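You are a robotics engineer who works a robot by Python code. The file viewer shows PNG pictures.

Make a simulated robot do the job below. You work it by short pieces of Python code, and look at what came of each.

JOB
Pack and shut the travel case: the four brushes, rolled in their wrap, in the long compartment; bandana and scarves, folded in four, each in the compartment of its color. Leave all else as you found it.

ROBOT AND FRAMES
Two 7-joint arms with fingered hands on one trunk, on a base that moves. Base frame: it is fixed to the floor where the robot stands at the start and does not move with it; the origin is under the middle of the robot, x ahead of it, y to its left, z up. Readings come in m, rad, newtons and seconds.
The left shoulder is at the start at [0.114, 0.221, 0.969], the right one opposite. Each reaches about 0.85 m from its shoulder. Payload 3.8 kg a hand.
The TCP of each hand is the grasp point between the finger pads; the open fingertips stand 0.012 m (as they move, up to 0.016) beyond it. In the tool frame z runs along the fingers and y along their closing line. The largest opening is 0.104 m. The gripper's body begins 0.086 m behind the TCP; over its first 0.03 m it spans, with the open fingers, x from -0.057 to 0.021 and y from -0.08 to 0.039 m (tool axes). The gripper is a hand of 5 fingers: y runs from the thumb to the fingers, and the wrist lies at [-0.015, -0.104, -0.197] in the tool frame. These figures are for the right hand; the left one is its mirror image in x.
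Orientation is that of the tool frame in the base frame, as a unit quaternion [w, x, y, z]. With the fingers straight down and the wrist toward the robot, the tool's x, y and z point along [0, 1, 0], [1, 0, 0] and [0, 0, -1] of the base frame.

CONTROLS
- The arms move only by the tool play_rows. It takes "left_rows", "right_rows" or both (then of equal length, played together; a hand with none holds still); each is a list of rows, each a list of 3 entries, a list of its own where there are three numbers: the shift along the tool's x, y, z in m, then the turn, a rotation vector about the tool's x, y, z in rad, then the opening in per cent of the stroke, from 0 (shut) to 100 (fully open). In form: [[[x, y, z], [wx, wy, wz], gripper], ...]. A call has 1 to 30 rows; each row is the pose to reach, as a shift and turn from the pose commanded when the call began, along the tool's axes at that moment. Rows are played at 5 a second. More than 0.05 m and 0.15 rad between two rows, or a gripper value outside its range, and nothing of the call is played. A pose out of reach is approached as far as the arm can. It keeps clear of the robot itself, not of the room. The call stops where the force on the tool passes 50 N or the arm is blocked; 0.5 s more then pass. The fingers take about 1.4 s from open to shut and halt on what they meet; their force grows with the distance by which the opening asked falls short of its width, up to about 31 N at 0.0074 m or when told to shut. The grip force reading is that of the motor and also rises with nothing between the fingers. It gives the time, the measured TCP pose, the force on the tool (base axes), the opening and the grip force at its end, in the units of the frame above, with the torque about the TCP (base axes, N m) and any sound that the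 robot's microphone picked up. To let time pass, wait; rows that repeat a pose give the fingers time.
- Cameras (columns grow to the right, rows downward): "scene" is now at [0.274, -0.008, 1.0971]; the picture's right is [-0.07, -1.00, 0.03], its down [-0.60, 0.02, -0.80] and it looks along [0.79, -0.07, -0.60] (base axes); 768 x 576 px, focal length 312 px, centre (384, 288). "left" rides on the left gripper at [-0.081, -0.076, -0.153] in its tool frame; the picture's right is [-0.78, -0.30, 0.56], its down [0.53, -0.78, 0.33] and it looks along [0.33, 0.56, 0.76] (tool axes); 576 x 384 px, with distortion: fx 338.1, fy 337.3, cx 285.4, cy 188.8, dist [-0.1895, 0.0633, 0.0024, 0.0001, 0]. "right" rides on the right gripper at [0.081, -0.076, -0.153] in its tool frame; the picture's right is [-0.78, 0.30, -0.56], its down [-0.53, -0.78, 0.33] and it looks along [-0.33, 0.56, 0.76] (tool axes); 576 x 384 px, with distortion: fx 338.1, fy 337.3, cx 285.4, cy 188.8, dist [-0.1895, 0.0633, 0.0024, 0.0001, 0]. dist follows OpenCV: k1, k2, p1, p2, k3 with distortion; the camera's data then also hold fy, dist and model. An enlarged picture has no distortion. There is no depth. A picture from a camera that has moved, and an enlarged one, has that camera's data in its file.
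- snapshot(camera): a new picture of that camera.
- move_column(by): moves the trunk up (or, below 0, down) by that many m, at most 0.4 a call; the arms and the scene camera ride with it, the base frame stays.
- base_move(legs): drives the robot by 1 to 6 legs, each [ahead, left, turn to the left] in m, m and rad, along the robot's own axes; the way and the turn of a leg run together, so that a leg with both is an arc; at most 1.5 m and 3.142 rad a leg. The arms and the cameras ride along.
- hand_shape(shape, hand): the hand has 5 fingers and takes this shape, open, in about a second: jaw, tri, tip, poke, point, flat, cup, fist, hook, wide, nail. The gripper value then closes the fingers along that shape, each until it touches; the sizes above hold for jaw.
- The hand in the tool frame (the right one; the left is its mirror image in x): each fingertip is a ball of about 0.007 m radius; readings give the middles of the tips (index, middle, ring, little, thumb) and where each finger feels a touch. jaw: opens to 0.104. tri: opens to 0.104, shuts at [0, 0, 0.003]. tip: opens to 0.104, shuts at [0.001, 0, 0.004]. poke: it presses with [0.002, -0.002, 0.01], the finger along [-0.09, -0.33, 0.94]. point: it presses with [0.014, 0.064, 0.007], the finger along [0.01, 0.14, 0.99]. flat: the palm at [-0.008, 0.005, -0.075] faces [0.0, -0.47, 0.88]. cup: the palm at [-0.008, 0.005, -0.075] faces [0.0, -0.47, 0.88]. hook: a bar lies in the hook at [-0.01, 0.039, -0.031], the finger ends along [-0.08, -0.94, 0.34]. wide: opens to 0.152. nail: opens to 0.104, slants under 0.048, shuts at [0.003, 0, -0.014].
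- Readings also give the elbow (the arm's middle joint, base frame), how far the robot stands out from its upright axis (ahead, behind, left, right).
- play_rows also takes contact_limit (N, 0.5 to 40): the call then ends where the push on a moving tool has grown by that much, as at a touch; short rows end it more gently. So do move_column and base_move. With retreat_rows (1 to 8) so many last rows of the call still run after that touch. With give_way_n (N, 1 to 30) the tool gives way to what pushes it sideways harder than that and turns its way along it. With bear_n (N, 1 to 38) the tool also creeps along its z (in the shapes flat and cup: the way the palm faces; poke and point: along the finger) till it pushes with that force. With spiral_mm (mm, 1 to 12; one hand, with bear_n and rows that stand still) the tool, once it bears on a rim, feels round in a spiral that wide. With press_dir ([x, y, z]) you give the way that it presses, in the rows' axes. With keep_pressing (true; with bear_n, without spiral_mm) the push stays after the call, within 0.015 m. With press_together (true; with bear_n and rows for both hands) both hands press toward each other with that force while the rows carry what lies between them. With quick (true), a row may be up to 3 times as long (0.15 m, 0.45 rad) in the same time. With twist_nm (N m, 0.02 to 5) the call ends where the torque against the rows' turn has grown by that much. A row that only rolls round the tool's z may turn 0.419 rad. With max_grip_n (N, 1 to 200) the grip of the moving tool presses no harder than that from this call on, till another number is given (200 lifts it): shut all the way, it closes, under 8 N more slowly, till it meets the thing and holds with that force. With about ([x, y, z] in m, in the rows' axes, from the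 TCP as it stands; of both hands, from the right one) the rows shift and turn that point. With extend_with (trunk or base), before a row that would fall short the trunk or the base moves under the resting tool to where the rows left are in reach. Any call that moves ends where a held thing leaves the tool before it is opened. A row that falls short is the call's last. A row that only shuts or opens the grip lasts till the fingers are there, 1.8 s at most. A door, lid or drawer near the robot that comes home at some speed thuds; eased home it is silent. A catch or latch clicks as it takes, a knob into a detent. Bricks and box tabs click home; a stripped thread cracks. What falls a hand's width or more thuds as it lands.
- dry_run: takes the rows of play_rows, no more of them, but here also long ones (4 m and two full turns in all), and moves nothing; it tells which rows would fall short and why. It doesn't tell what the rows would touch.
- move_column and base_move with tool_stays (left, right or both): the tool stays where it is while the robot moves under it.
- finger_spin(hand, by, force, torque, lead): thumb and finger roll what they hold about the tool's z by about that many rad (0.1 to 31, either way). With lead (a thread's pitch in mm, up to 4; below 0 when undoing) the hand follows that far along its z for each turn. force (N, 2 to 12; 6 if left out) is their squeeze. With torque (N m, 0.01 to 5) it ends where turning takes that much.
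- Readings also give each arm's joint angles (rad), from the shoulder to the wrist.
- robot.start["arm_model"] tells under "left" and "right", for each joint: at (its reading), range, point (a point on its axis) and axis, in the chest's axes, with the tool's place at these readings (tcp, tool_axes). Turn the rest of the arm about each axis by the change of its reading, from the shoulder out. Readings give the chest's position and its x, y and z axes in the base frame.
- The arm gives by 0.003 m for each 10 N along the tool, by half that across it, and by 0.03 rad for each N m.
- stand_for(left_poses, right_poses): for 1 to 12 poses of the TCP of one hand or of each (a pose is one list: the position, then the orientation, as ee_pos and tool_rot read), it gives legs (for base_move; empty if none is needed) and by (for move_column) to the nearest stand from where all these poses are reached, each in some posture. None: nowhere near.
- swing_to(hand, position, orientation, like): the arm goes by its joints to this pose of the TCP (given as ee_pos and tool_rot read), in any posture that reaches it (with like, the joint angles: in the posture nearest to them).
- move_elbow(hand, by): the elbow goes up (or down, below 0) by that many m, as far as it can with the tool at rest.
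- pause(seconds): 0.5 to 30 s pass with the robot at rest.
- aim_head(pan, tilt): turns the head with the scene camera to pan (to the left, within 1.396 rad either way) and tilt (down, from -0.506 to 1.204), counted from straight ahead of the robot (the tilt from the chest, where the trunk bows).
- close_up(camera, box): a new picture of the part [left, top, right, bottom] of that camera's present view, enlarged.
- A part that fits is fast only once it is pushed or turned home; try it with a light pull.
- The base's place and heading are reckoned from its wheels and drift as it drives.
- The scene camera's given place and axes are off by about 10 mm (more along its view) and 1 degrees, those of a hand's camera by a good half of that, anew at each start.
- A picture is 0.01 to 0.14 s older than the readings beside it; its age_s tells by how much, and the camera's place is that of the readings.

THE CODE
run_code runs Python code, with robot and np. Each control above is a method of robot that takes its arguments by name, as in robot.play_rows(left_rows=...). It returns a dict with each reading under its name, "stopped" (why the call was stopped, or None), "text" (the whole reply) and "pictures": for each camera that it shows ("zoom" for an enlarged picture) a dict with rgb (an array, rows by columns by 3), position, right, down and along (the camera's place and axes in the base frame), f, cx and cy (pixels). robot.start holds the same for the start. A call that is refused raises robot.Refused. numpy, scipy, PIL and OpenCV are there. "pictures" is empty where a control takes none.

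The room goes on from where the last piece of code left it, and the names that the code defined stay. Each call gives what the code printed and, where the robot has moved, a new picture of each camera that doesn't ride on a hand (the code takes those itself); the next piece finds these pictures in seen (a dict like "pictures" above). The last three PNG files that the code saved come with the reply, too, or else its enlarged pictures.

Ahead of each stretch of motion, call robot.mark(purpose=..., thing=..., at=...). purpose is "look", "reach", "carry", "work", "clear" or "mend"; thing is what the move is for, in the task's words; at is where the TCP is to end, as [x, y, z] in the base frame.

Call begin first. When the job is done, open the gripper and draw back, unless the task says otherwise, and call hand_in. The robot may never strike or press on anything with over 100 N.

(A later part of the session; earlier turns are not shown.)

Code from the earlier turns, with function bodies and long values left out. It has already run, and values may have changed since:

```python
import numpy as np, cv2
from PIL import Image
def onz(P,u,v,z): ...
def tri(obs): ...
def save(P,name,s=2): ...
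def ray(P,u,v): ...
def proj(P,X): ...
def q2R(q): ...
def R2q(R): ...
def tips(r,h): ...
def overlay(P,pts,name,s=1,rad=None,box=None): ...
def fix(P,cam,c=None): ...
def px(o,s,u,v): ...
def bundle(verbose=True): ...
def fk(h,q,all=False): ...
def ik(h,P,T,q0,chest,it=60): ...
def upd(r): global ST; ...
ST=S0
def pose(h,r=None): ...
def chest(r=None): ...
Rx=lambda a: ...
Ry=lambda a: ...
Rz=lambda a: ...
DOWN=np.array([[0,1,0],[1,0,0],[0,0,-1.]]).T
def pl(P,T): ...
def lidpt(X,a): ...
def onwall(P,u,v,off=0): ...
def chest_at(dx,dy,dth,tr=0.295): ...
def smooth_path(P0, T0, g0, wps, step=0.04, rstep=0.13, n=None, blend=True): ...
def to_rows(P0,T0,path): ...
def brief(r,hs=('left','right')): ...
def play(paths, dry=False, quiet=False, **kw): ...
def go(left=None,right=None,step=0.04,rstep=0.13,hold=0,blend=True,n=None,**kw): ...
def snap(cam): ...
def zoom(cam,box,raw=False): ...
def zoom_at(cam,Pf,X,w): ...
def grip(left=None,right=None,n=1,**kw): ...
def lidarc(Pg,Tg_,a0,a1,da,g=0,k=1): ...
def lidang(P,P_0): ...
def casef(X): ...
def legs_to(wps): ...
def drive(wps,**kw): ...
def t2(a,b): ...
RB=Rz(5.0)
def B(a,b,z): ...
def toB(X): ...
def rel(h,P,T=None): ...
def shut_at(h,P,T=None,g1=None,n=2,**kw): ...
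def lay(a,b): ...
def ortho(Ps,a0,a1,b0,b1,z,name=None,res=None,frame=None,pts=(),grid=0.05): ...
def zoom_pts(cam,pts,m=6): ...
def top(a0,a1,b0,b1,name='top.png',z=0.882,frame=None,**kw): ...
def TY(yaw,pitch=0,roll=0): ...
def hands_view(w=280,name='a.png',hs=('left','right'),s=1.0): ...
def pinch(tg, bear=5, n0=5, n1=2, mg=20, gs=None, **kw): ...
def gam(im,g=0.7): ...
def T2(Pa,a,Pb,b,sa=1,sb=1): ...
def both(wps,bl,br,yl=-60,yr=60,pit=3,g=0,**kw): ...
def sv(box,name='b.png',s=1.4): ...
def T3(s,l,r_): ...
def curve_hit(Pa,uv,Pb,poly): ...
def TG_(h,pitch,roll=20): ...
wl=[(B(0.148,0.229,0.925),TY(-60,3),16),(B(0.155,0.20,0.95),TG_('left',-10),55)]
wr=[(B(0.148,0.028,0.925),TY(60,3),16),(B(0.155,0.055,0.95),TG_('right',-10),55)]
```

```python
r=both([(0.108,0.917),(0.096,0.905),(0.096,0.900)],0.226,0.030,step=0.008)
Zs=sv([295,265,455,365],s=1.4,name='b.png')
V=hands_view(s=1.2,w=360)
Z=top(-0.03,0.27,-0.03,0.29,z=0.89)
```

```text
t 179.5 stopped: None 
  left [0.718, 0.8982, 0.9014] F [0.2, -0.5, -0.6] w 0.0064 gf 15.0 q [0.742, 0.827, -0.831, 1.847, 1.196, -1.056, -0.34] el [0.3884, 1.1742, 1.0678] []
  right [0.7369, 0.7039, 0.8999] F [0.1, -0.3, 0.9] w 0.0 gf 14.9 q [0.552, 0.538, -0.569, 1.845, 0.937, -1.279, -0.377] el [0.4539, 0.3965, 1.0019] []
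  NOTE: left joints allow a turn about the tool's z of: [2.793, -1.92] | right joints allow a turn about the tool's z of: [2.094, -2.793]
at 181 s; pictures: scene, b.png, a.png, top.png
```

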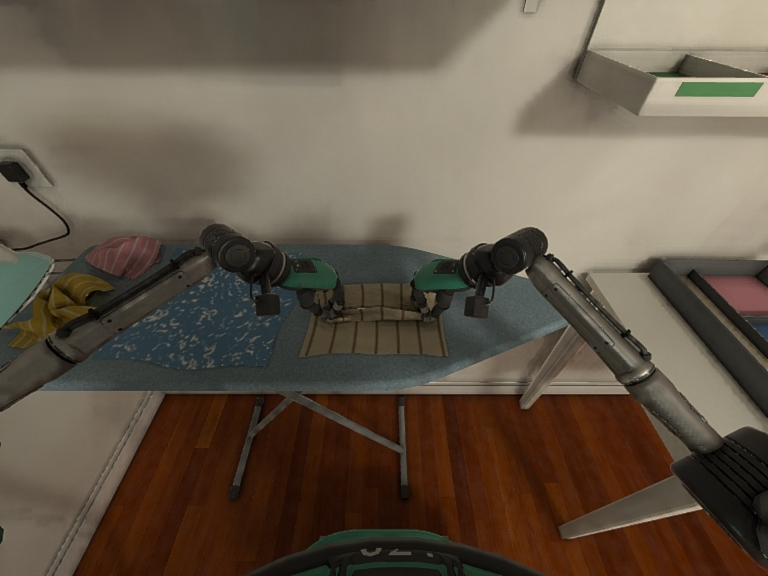

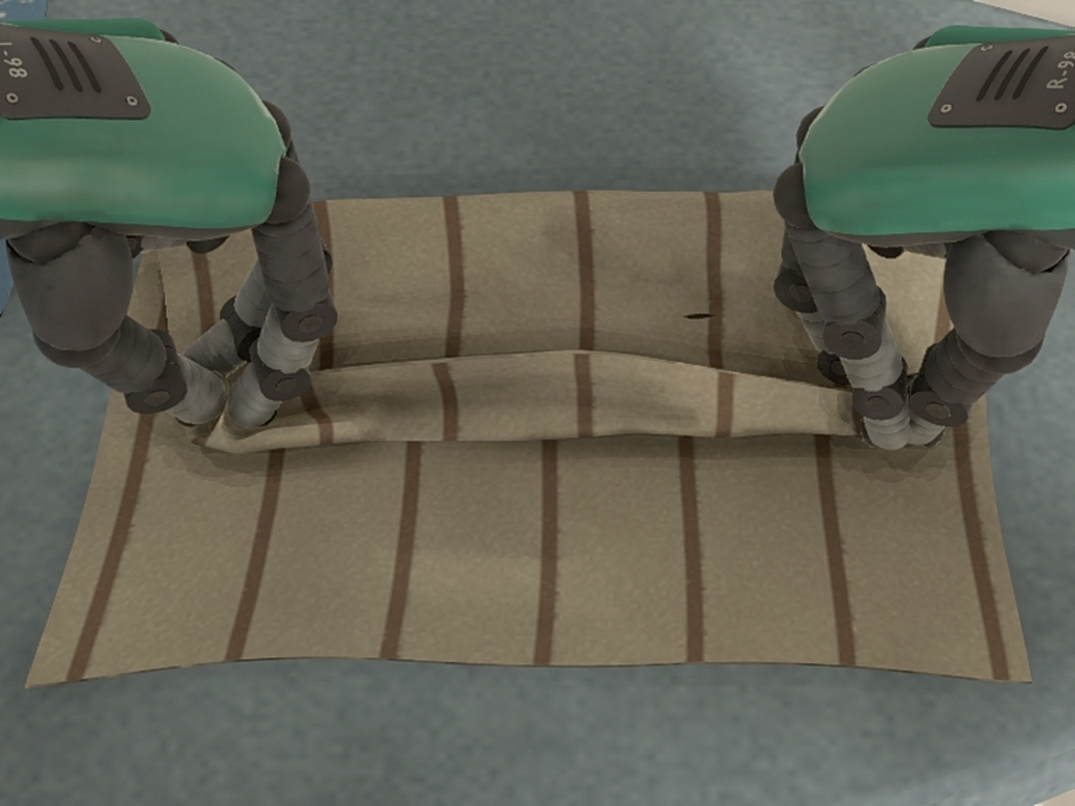

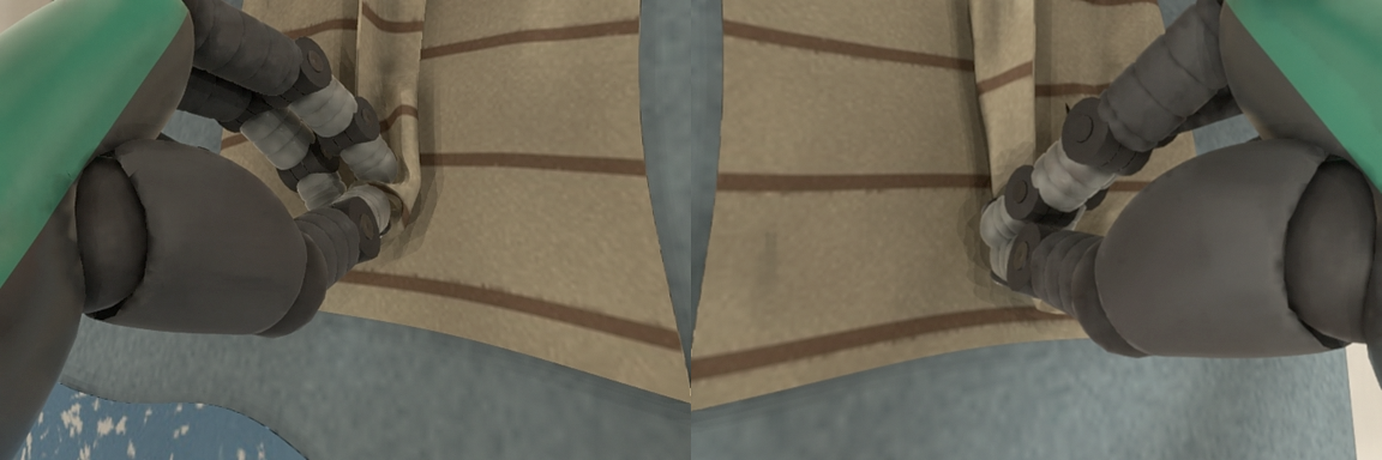

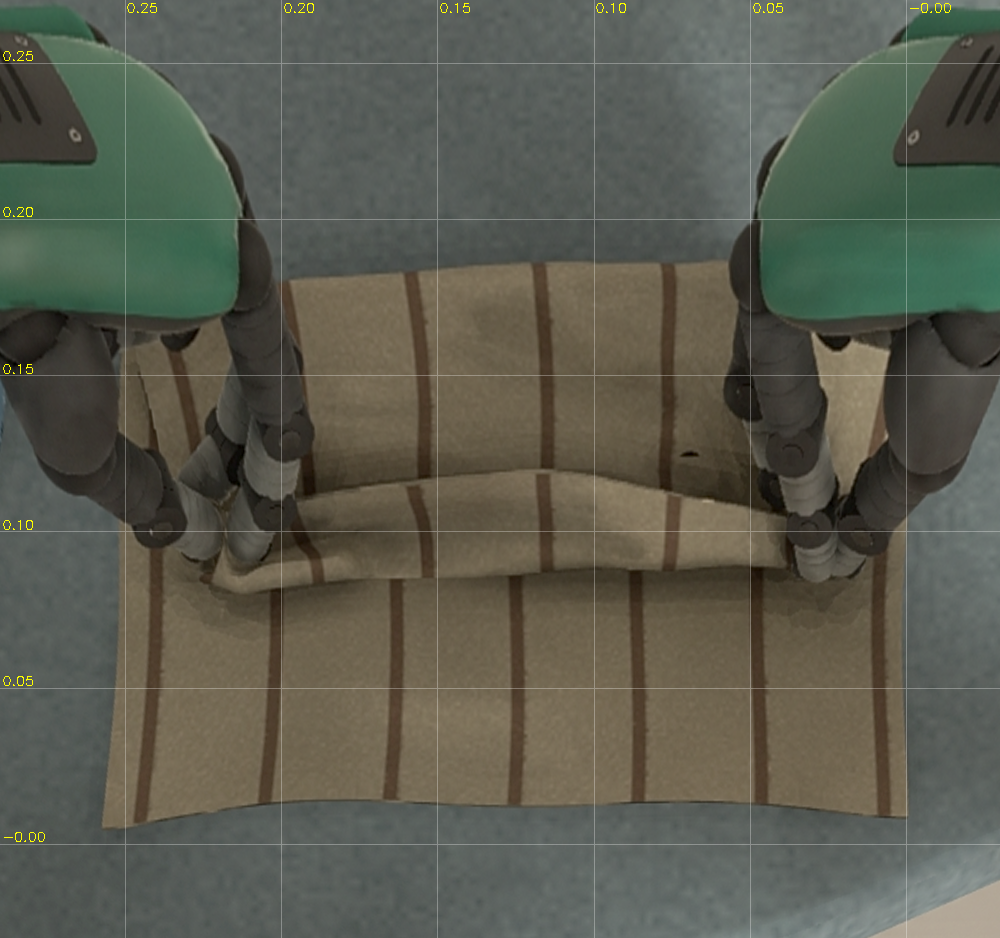

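```python
robot.mark(purpose='clear',thing='corners of the wrap',at=list(B(0.10,0.03,0.93)))
r=grip(left=13,right=13)
wl=[(B(0.096,0.229,0.93),TY(-60,3),15),(B(0.125,0.20,0.955),TG_('left',-8),75)]
wr=[(B(0.096,0.028,0.93),TY(60,3),15),(B(0.125,0.055,0.955),TG_('right',-8),75)]
r=go(left=[wl[0]],right=[wr[0]],step=0.012)
Zs=sv([295,255,455,365],s=1.4,name='b.png')
V=hands_view(s=1.2,w=360)
```

```text
t 182.8 stopped: None 
  left [0.7181, 0.8984, 0.9016] F [0.0, 0.8, 0.1] w 0.0125 gf 0.0 q [0.744, 0.827, -0.831, 1.847, 1.197, -1.058, -0.34] el [0.3879, 1.1749, 1.0665] []
  right [0.737, 0.7039, 0.9] F [0.8, 0.2, 0.2] w 0.0149 gf 0.0 q [0.552, 0.538, -0.569, 1.845, 0.937, -1.281, -0.377] el [0.4539, 0.3965, 1.0019] []
  NOTE: left joints allow a turn about the tool's z of: [2.793, -1.92] | right joints allow a turn about the tool's z of: [2.094, -2.793]
t 184.0 stopped: None 
  left [0.7201, 0.9045, 0.9287] F [-0.1, -0.9, -0.6] w 0.014 gf 0.1 q [0.782, 0.841, -0.805, 1.873, 1.23, -1.112, -0.323] el [0.3926, 1.1781, 1.0746] []
  right [0.7347, 0.7027, 0.929] F [-0.6, -0.3, 0.6] w 0.0159 gf 0.1 q [0.593, 0.543, -0.55, 1.883, 0.963, -1.344, -0.34] el [0.4674, 0.3977, 1.0077] []
  NOTE: left joints allow a turn about the tool's z of: [2.793, -1.745] | right joints allow a turn about the tool's z of: [2.094, -2.967]
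at 184 s; pictures: scene, b.png, a.png
```

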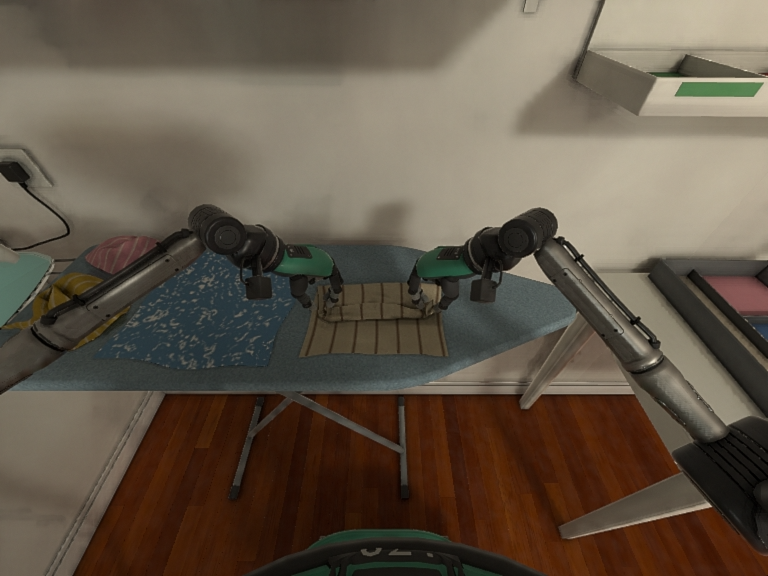

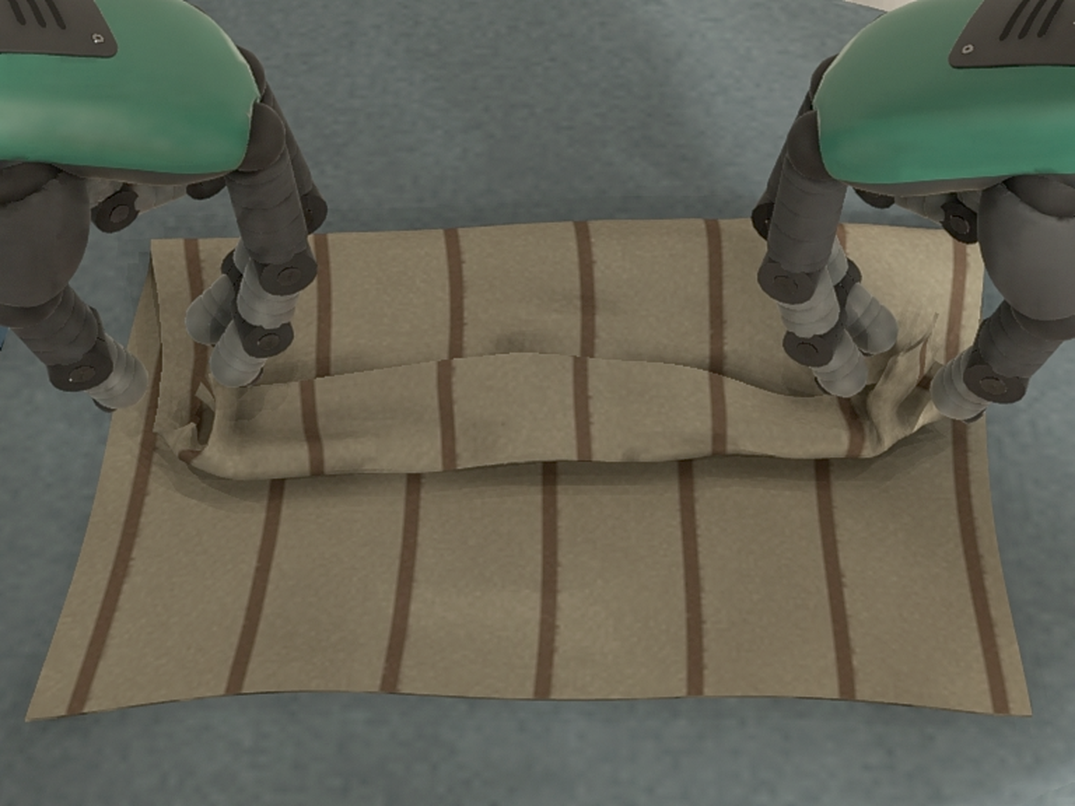

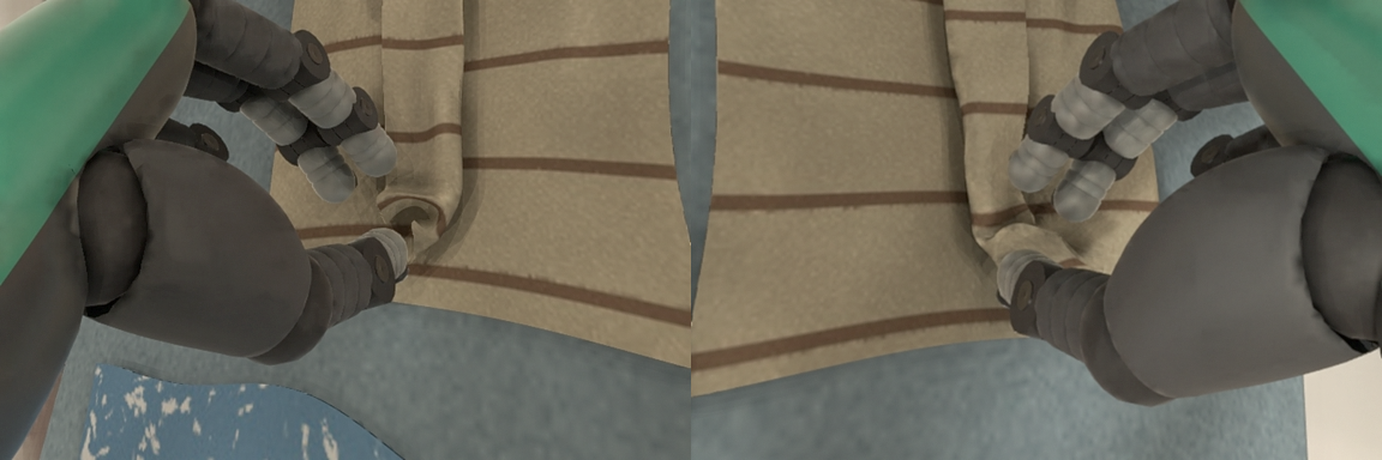

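```python
robot.mark(purpose='work',thing='wrap with the brushes (gather and turn it)',at=list(B(0.16,0.072,0.898)))
wl=[(B(0.125,0.20,0.95),TG_('left',0),70),(B(0.143,0.182,0.935),TG_('left',0),76),(B(0.143,0.182,0.905),TG_('left',0),76)]
wr=[(B(0.128,0.055,0.95),TG_('right',0),70),(B(0.147,0.072,0.935),TG_('right',0),76),(B(0.147,0.072,0.905),TG_('right',0),76)]
r=go(left=wl,right=wr,dry=True)
if 'every row' in r['text']:
    r=go(left=wl,right=wr,step=0.012,hold=1)
    print([toB(t) for t in tips(ST,'left')[[0,1,4]]],[toB(t) for t in tips(ST,'right')[[0,1,4]]])
    Zs=sv([295,245,455,365],s=1.3,name='b.png')
    V=hands_view(s=1.2,w=420)
```

```text
every row is in reach
left fingertips at the last pose, as now bent (base frame): [[0.783, 0.848, 0.904], [0.782, 0.865, 0.898], [0.758, 0.899, 0.949], [0.756, 0.911, 0.95], [0.753, 0.855, 0.902]]
right fingertips at the last pose, as now bent (base frame): [[0.797, 0.762, 0.906], [0.798, 0.746, 0.9], [0.78, 0.708, 0.949], [0.78, 0.695, 0.952], [0.767, 0.75, 0.903]]
t 187.8 stopped: None 
  left [0.7696, 0.8564, 0.9047] F [-0.2, 0.2, -0.2] w 0.0814 gf 0.0 q [0.661, 0.614, -0.773, 1.836, 0.593, -1.145, 0.939] el [0.4018, 1.1236, 1.0234] []
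  right [0.7846, 0.7491, 0.9059] F [-0.9, -0.9, -0.2] w 0.0794 gf 0.2 q [0.478, 0.258, -0.501, 1.798, 0.337, -1.299, 0.709] el [0.4414, 0.4734, 0.9695] []
  NOTE: left joints allow a turn about the tool's z of: [2.793, -2.443] | right joints allow a turn about the tool's z of: [1.396, -2.618]
[array([0.1886, 0.1684, 0.9034]), array([0.1887, 0.1854, 0.8975]), array([0.0952, 0.1772, 0.902 ])] [array([0.1947, 0.0796, 0.9047]), array([0.1952, 0.0648, 0.9   ]), array([0.1006, 0.0709, 0.903 ])]
at 188 s; pictures: scene, b.png, a.png
```

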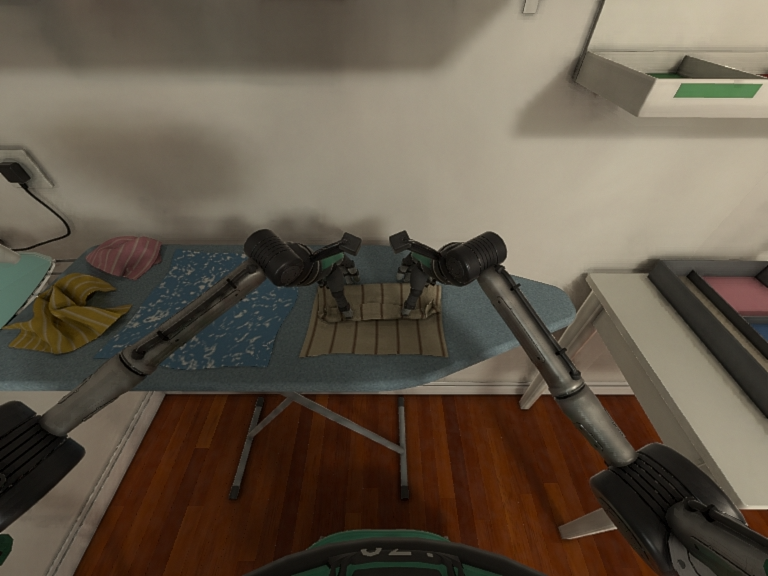

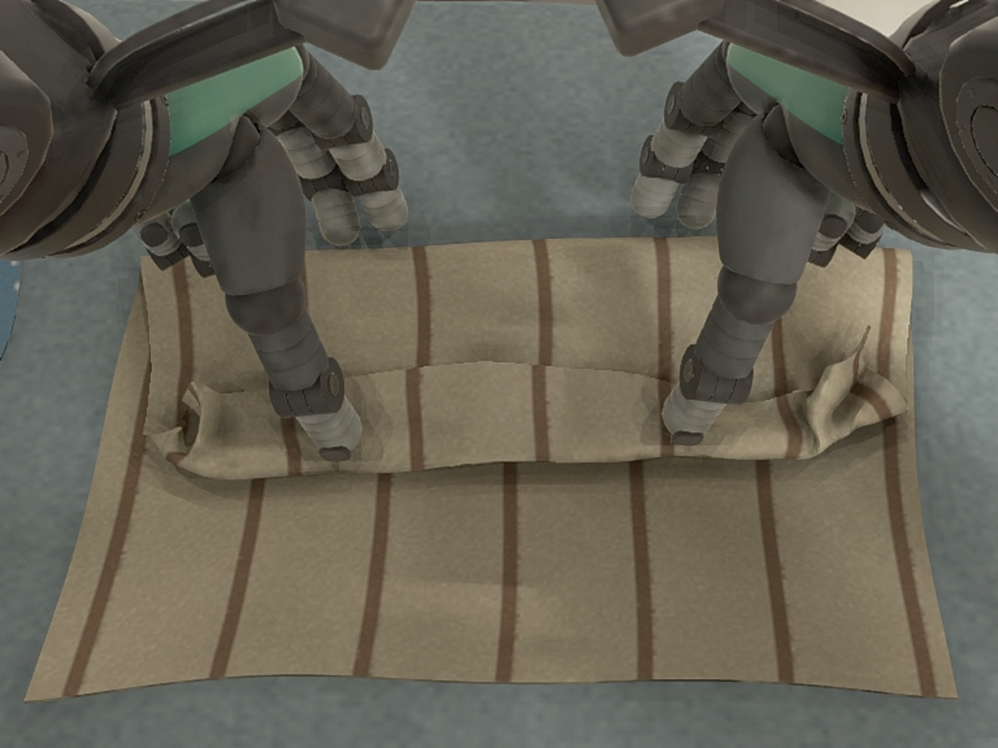

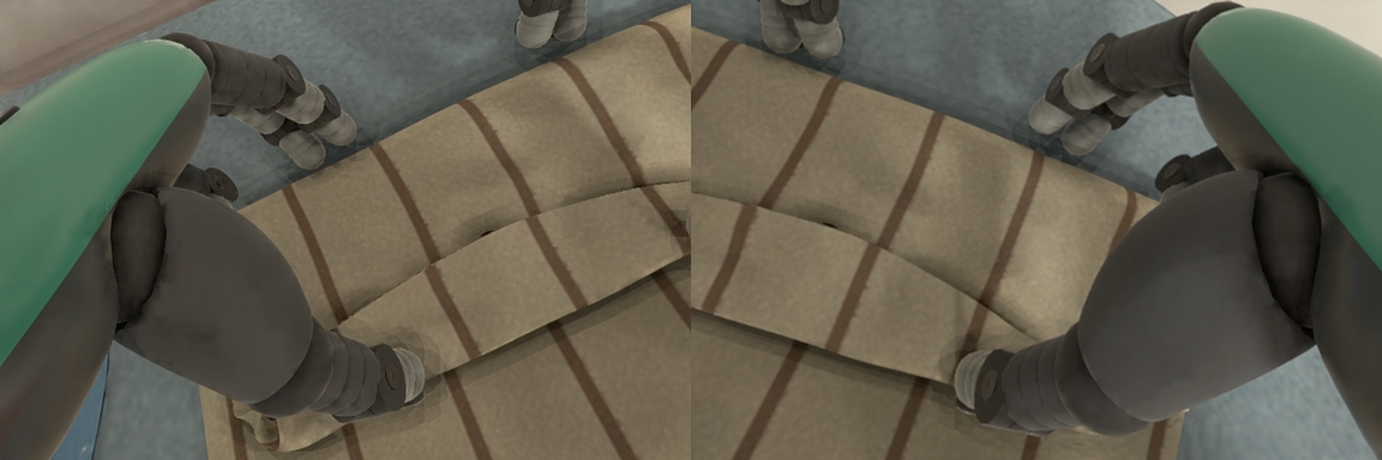

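```python
def seq(a_l,a_r,z,g,pitch=0):
    return (B(a_l,0.182,z),TG_('left',pitch),g),(B(a_r,0.072,z),TG_('right',pitch),g)
L=[];R_=[]
for a_l,a_r,z,g in [(0.141,0.145,0.901,76),(0.140,0.144,0.8985,76),(0.140,0.144,0.898,76)]+[(0.140+0.018*t,0.144+0.017*t,0.898,76-48*t) for t in np.linspace(0.1,1,10)]+[(0.158,0.161,0.898,28)]*3:
    l,r_=seq(a_l,a_r,z,g);L.append(l);R_.append(r_)
r=play({'left':L,'right':R_},max_grip_n=7)
print([toB(t) for t in tips(ST,'left')[[0,1,4]]],[toB(t) for t in tips(ST,'right')[[0,1,4]]])
Zs=sv([295,245,455,365],s=1.3,name='b.png')
V=hands_view(s=1.2,w=420)
```

```text
t 191.5 stopped: None 
  left [0.7826, 0.8612, 0.9027] F [-2.2, 0.0, 6.0] w 0.0293 gf 1.9 q [0.681, 0.592, -0.771, 1.777, 0.595, -1.119, 0.915] el [0.4079, 1.1204, 1.027] [('left_touch', [None, [0.0098, 0.0163, 0.0076], None, None, [0.0043, -0.022, 0.0109]])]
  right [0.7947, 0.756, 0.9018] F [-1.7, 0.5, 6.4] w 0.0301 gf 4.7 q [0.506, 0.237, -0.504, 1.735, 0.333, -1.274, 0.703] el [0.4473, 0.4778, 0.9715] [('right_touch', [None, [-0.0104, 0.0164, 0.0046], None, None, [-0.0032, -0.0213, 0.0105]])]
  NOTE: left joints allow a turn about the tool's z of: [2.443, -2.618] | right joints allow a turn about the tool's z of: [1.571, -2.269]
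[array([0.1744, 0.1725, 0.9029]), array([0.1767, 0.1891, 0.8965]), array([0.135 , 0.1812, 0.9013])] [array([0.1795, 0.0851, 0.9019]), array([0.181 , 0.0698, 0.8952]), array([0.1382, 0.0792, 0.9006])]
at 194 s; pictures: scene, b.png, a.png
```

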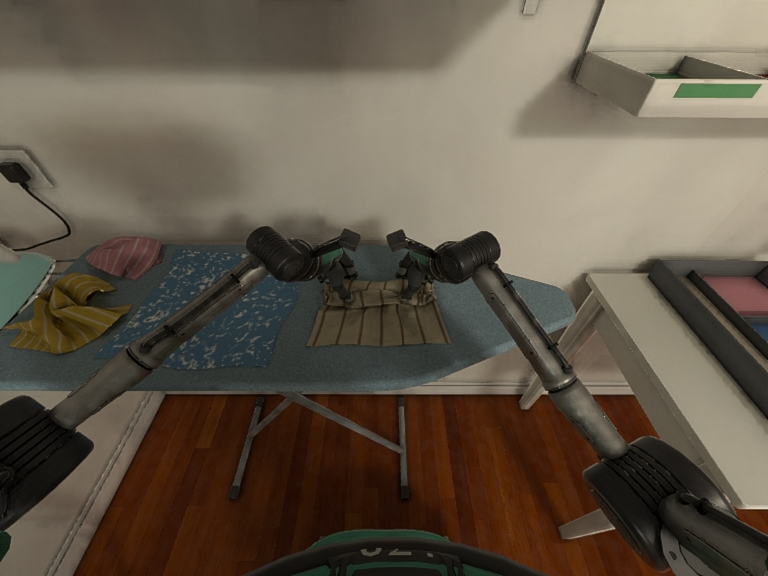

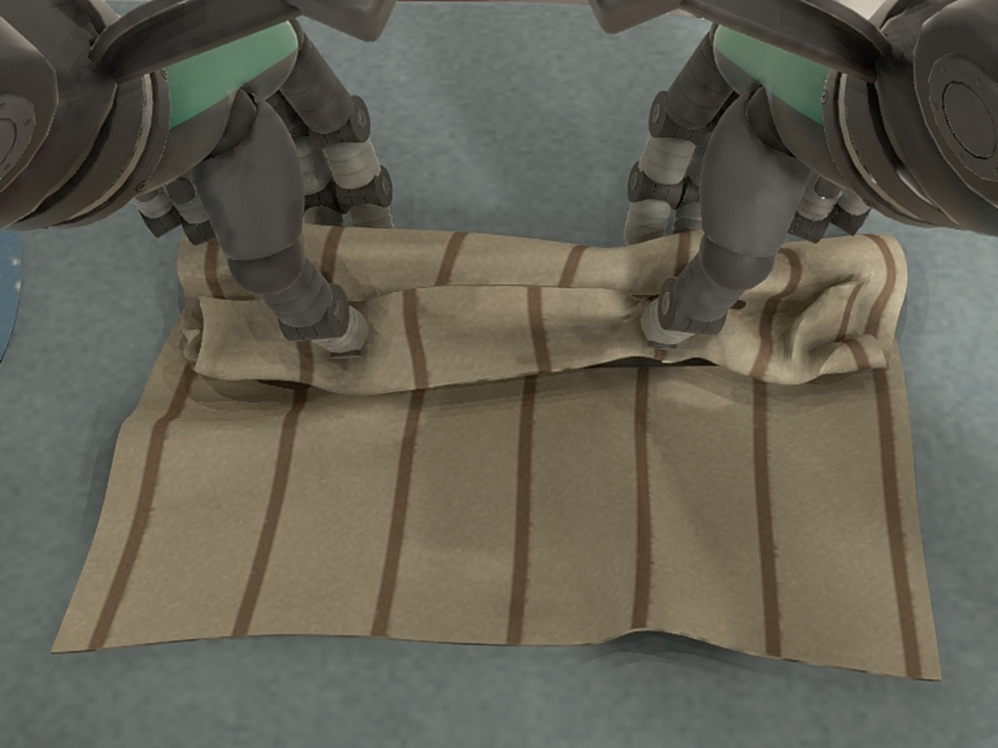

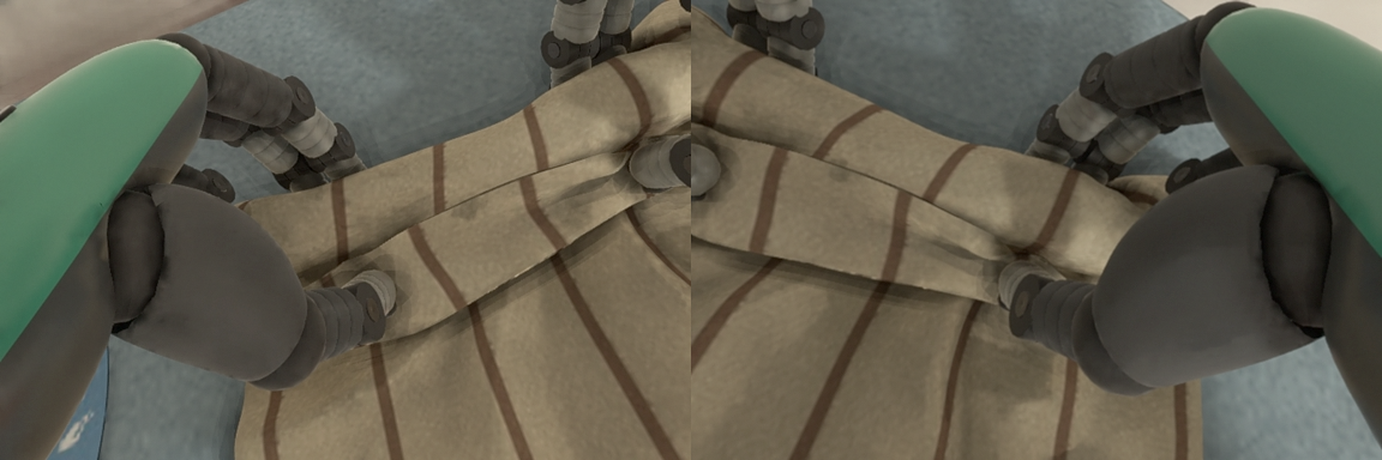

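```python
robot.mark(purpose='mend',thing='wrap (wind its near end over the bundle)',at=list(B(0.06,0.02,0.94)))
wl=[(B(0.157,0.183,0.912),TG_('left',0),36),(B(0.15,0.19,0.945),TG_('left',0),42),(B(0.07,0.235,0.955),TY(-60,3),45)]
wr=[(B(0.160,0.075,0.912),TG_('right',0),36),(B(0.15,0.068,0.945),TG_('right',0),42),(B(0.06,0.012,0.955),TY(60,3),45)]
r=go(left=wl,right=wr,dry=True)
if 'every row' in r['text']:
    r=go(left=wl,right=wr,step=0.014)
    Zs=sv([290,245,460,372],s=1.3,name='b.png')
    V=hands_view(s=1.2,w=480)
    Z=top(-0.03,0.27,-0.03,0.29,z=0.882)
```

```text
every row is in reach
left fingertips at the last pose, as now bent (base frame): [[0.698, 0.884, 0.947], [0.712, 0.894, 0.947], [0.706, 0.926, 1.007], [0.714, 0.933, 1.015], [0.68, 0.924, 0.947]]
right fingertips at the last pose, as now bent (base frame): [[0.704, 0.705, 0.949], [0.72, 0.696, 0.95], [0.72, 0.664, 1.011], [0.73, 0.658, 1.018], [0.694, 0.663, 0.949]]
t 197.2 stopped: None 
  left [0.6939, 0.9058, 0.9509] F [-0.1, -0.7, 0.4] w 0.0466 gf 0.1 q [0.771, 0.934, -0.784, 2.0, 1.262, -1.119, -0.257] el [0.377, 1.195, 1.0885] []
  right [0.704, 0.6811, 0.9508] F [-0.6, 0.2, -0.5] w 0.0459 gf 0.0 q [0.538, 0.644, -0.496, 2.044, 1.018, -1.386, -0.279] el [0.4476, 0.3703, 1.0153] []
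  NOTE: left joints allow a turn about the tool's z of: [2.967, -1.745] | right joints allow a turn about the tool's z of: [1.571, -2.967]
at 197 s; pictures: scene, b.png, a.png, top.png
```

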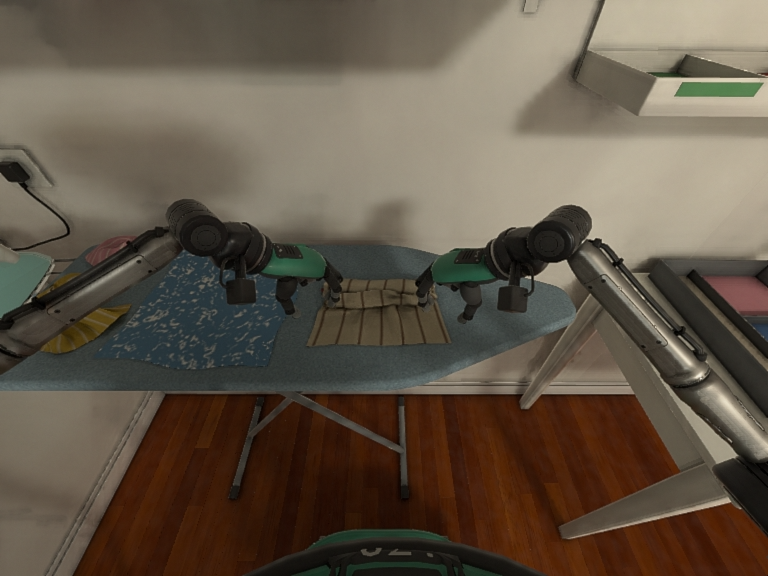

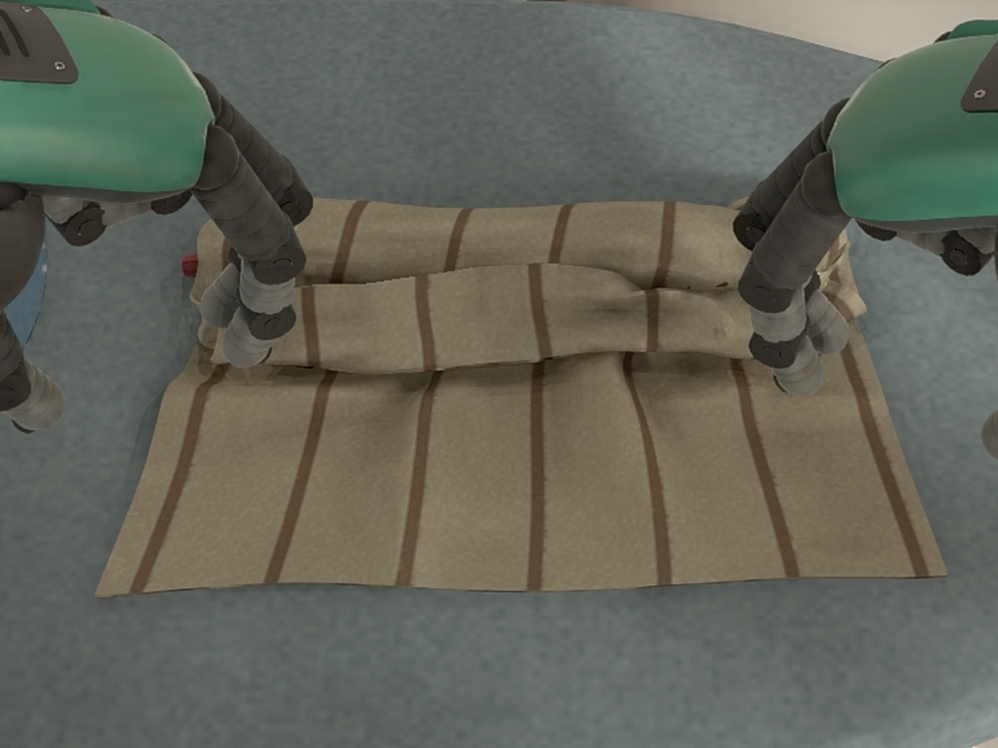

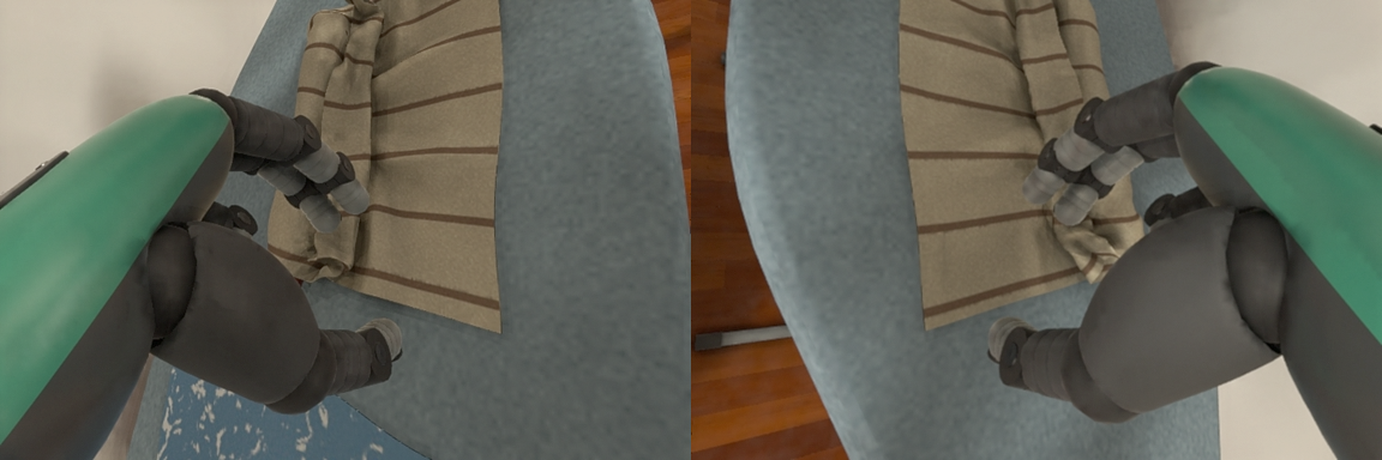

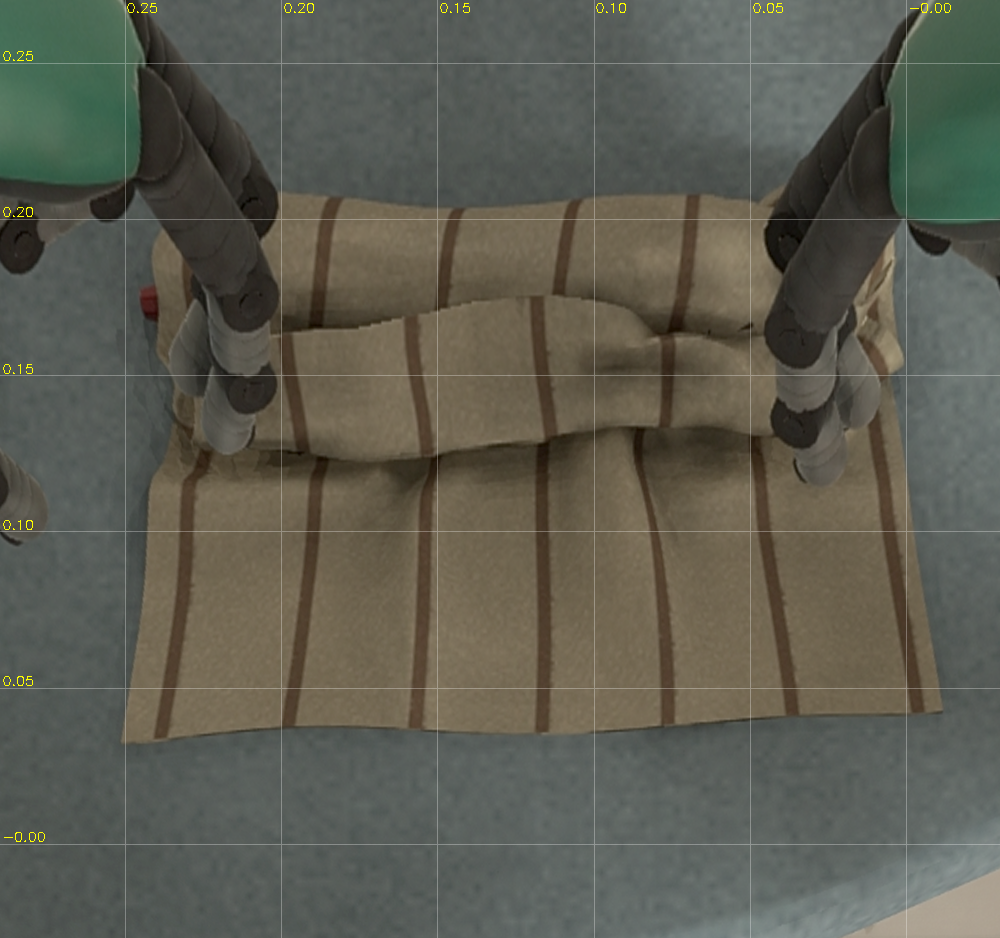

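```python
robot.mark(purpose='mend',thing='red brush (push it back into the wrap)',at=list(B(0.16,0.225,0.897)))
wl=[(B(0.14,0.285,0.945),TY(-70,0),0)]
r=go(left=wl,dry=True)
if 'every row' in r['text']:
    r=go(left=wl,step=0.014,hold=2)
    Z1=sv([295,268,355,313],s=1.1,name='b.png')
    La=snap('left');Zl=zoom_at('left',La,B(0.16,0.22,0.89),210);Image.fromarray(gam(Zl['rgb'])).resize((1037,691),Image.LANCZOS).save('a.png')
    Z2=sv([395,265,455,310],s=1.1,name='c.png')
```

```text
every row is in reach
left fingertips at the last pose, as now bent (base frame): [[0.761, 0.932, 0.941], [0.778, 0.939, 0.941], [0.776, 0.979, 1.001], [0.786, 0.985, 1.007], [0.744, 0.991, 0.942]]
t 199.7 stopped: None 
  left [0.7567, 0.9614, 0.9452] F [-0.6, -0.9, 0.7] w 0.0001 gf 6.2 q [0.918, 0.792, -0.771, 1.552, 1.497, -1.281, -0.742] el [0.4184, 1.1683, 1.0893] []
  NOTE: left joints allow a turn about the tool's z of: [2.269, -3.491]
at 200 s; pictures: scene, b.png, a.png, c.png
```

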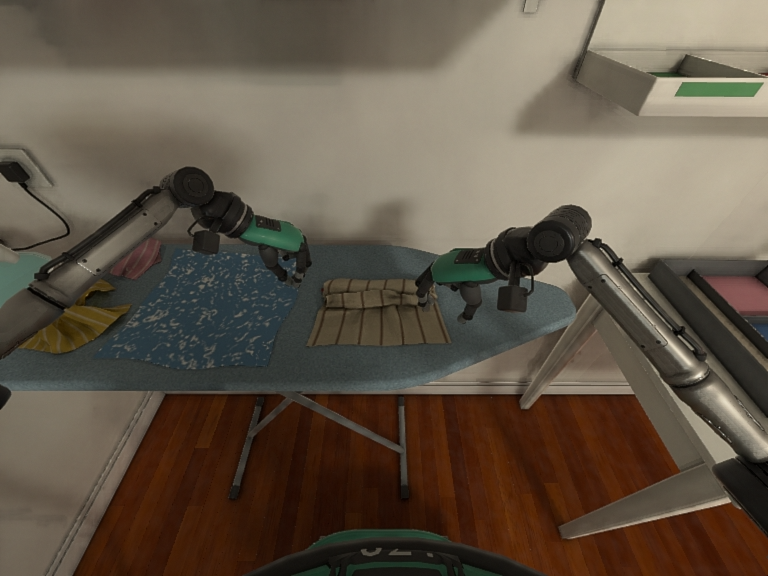

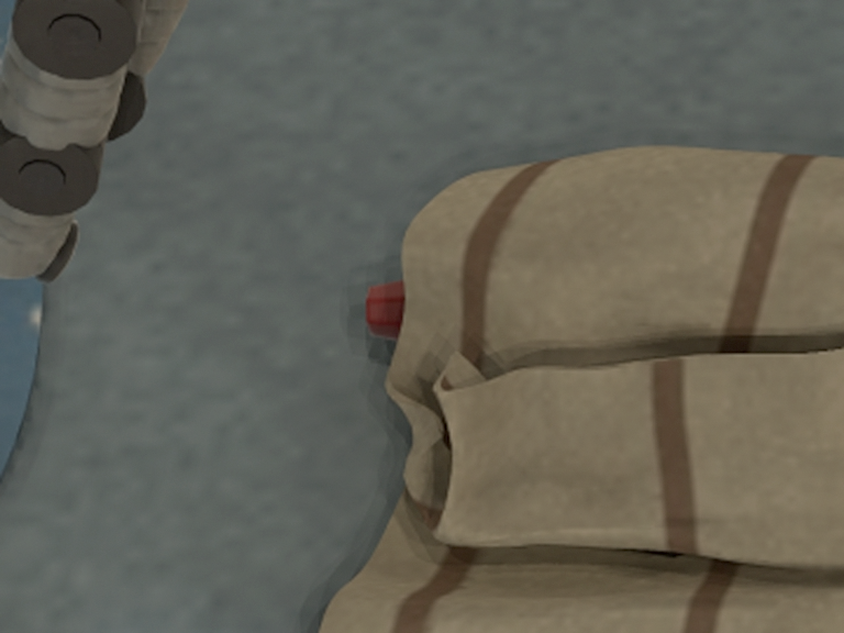

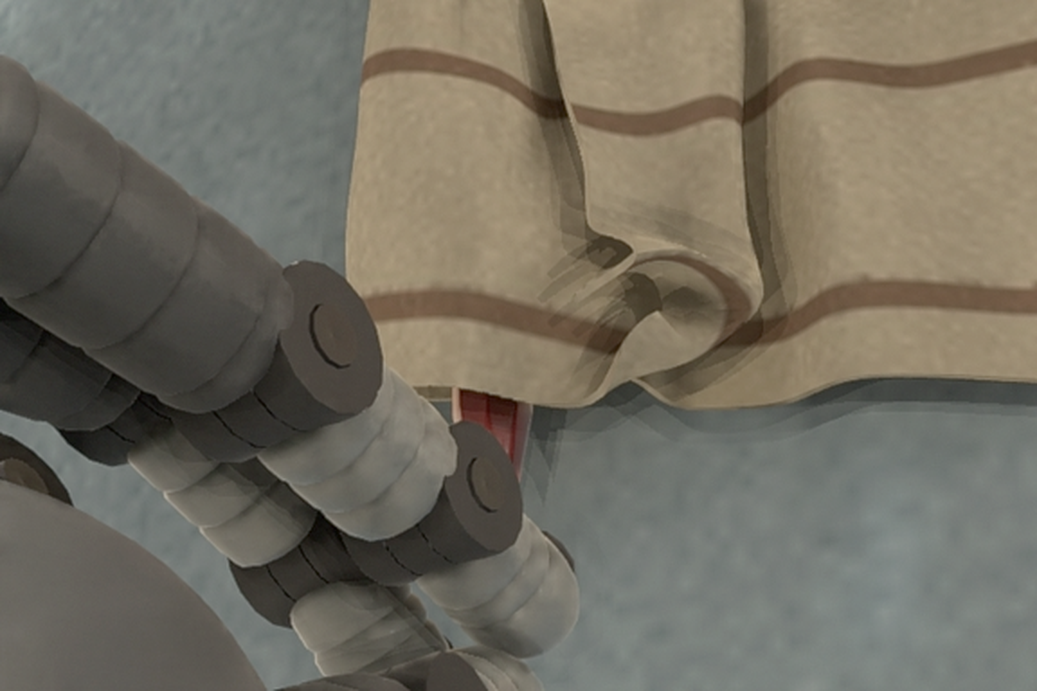

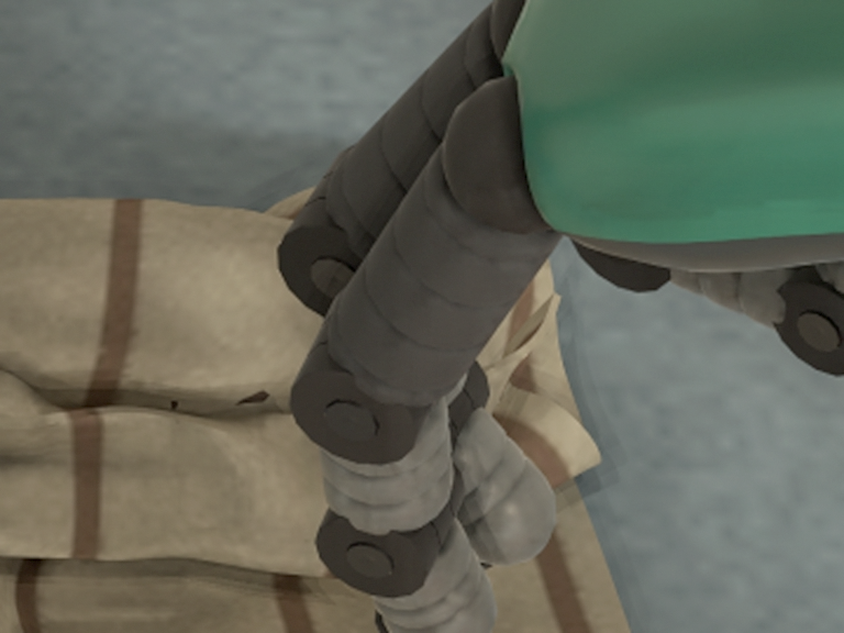

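```python
print(toB(onz(Z1,368/1.1,310/1.1,.8885)),toB(onz(Zl,492/1.8,400/1.8,.8885)),T2(Z1,(400,310),Zl,(492,425),1.1,1.8))
a=0.1655
wl=[(B(a,0.272,0.925),TY(-85,0),0),(B(a,0.266,0.895),TY(-85,0),0)]
r=go(left=wl,dry=True)
if 'every row' in r['text']:
    r=go(left=wl,step=0.012,hold=1)
    print([toB(t) for t in tips(ST,'left')[[0,1,4]]])
    La=snap('left');Zl=zoom_at('left',La,B(0.16,0.245,0.89),210);Image.fromarray(gam(Zl['rgb'])).resize((1037,691),Image.LANCZOS).save('a.png')
    Z1=sv([295,268,355,313],s=1.1,name='b.png')
```

```text
[0.1664 0.2427 0.8885] [0.165  0.228  0.8885] (array([0.1599, 0.2359, 0.896 ]), [array([ 0.9, -2.5]), array([1.5, 0.5])])
every row is in reach
left fingertips at the last pose, as now bent (base frame): [[0.777, 0.942, 0.89], [0.794, 0.945, 0.89], [0.808, 0.958, 0.95], [0.82, 0.961, 0.956], [0.784, 0.954, 0.891]]
t 201.7 stopped: None 
  left [0.7851, 0.9477, 0.8947] F [-0.9, 0.3, 0.6] w 0.0001 gf 7.3 q [0.991, 0.579, -0.831, 1.19, 1.531, -1.37, -1.145] el [0.4597, 1.1216, 1.081] []
  NOTE: left joints allow a turn about the tool's z of: [0.873, -3.84]
[array([0.1582, 0.2643, 0.8896]), array([0.1755, 0.2665, 0.8919]), array([0.1658, 0.2729, 0.893 ])]
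at 202 s; pictures: scene, a.png, b.png
```

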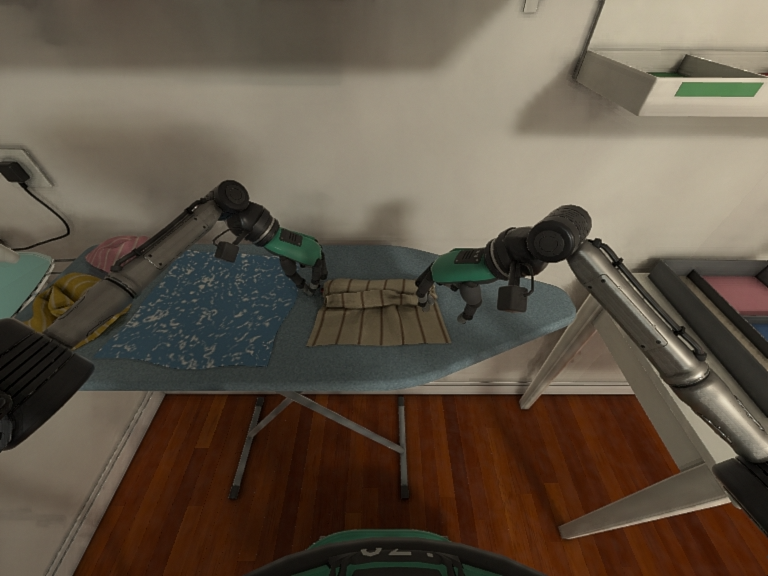

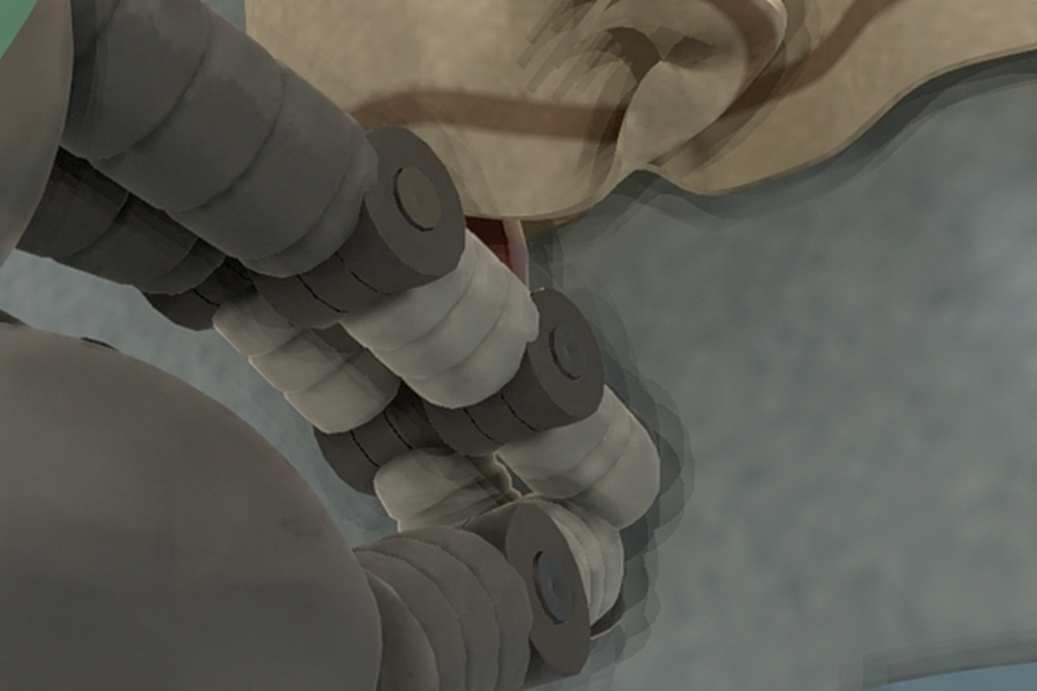

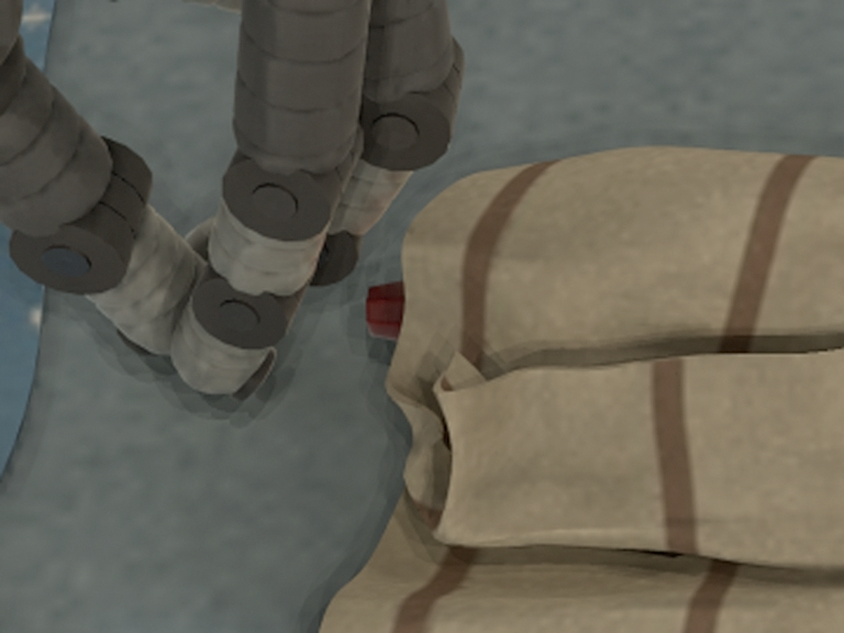

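```python
def TP_(yaw,p): return RB@Rz(yaw)@Ry(-p)@DOWN   # yaw, then pitch about the hand's own x
wl=[(B(0.165,0.254,0.8965),TP_(-85,18),0),(B(0.165,0.227,0.897),TP_(-85,20),0)]
r=go(left=wl,step=0.006,rstep=0.08,hold=1,blend=False)
r=go(left=[(B(0.165,0.262,0.90),TP_(-85,18),0),(B(0.13,0.28,0.935),TY(-70,0),30)],step=0.012)
Z1=sv([295,268,355,313],s=1.1,name='b.png')
La=snap('left');Zl=zoom_at('left',La,B(0.15,0.2,0.89),260);Image.fromarray(gam(Zl['rgb'])).resize((1037,691),Image.LANCZOS).save('a.png')
Z=top(-0.03,0.27,-0.03,0.29,z=0.882)
```

```text
t 204.0 stopped: None 
  left [0.7878, 0.9058, 0.8958] F [0.4, 0.2, -0.1] w 0.0001 gf 6.9 q [0.871, 0.538, -0.695, 1.127, 1.777, -1.292, -1.332] el [0.4455, 1.1111, 1.0555] []
  NOTE: left joints allow a turn about the tool's z of: [0.873, -4.189]
t 206.5 stopped: None 
  left [0.7478, 0.9559, 0.9357] F [0.4, -0.5, 0.4] w 0.0316 gf 0.1 q [0.897, 0.813, -0.792, 1.59, 1.499, -1.248, -0.728] el [0.4134, 1.1739, 1.0871] []
  NOTE: left joints allow a turn about the tool's z of: [2.269, -3.491]
at 207 s; pictures: scene, b.png, a.png, top.png
```

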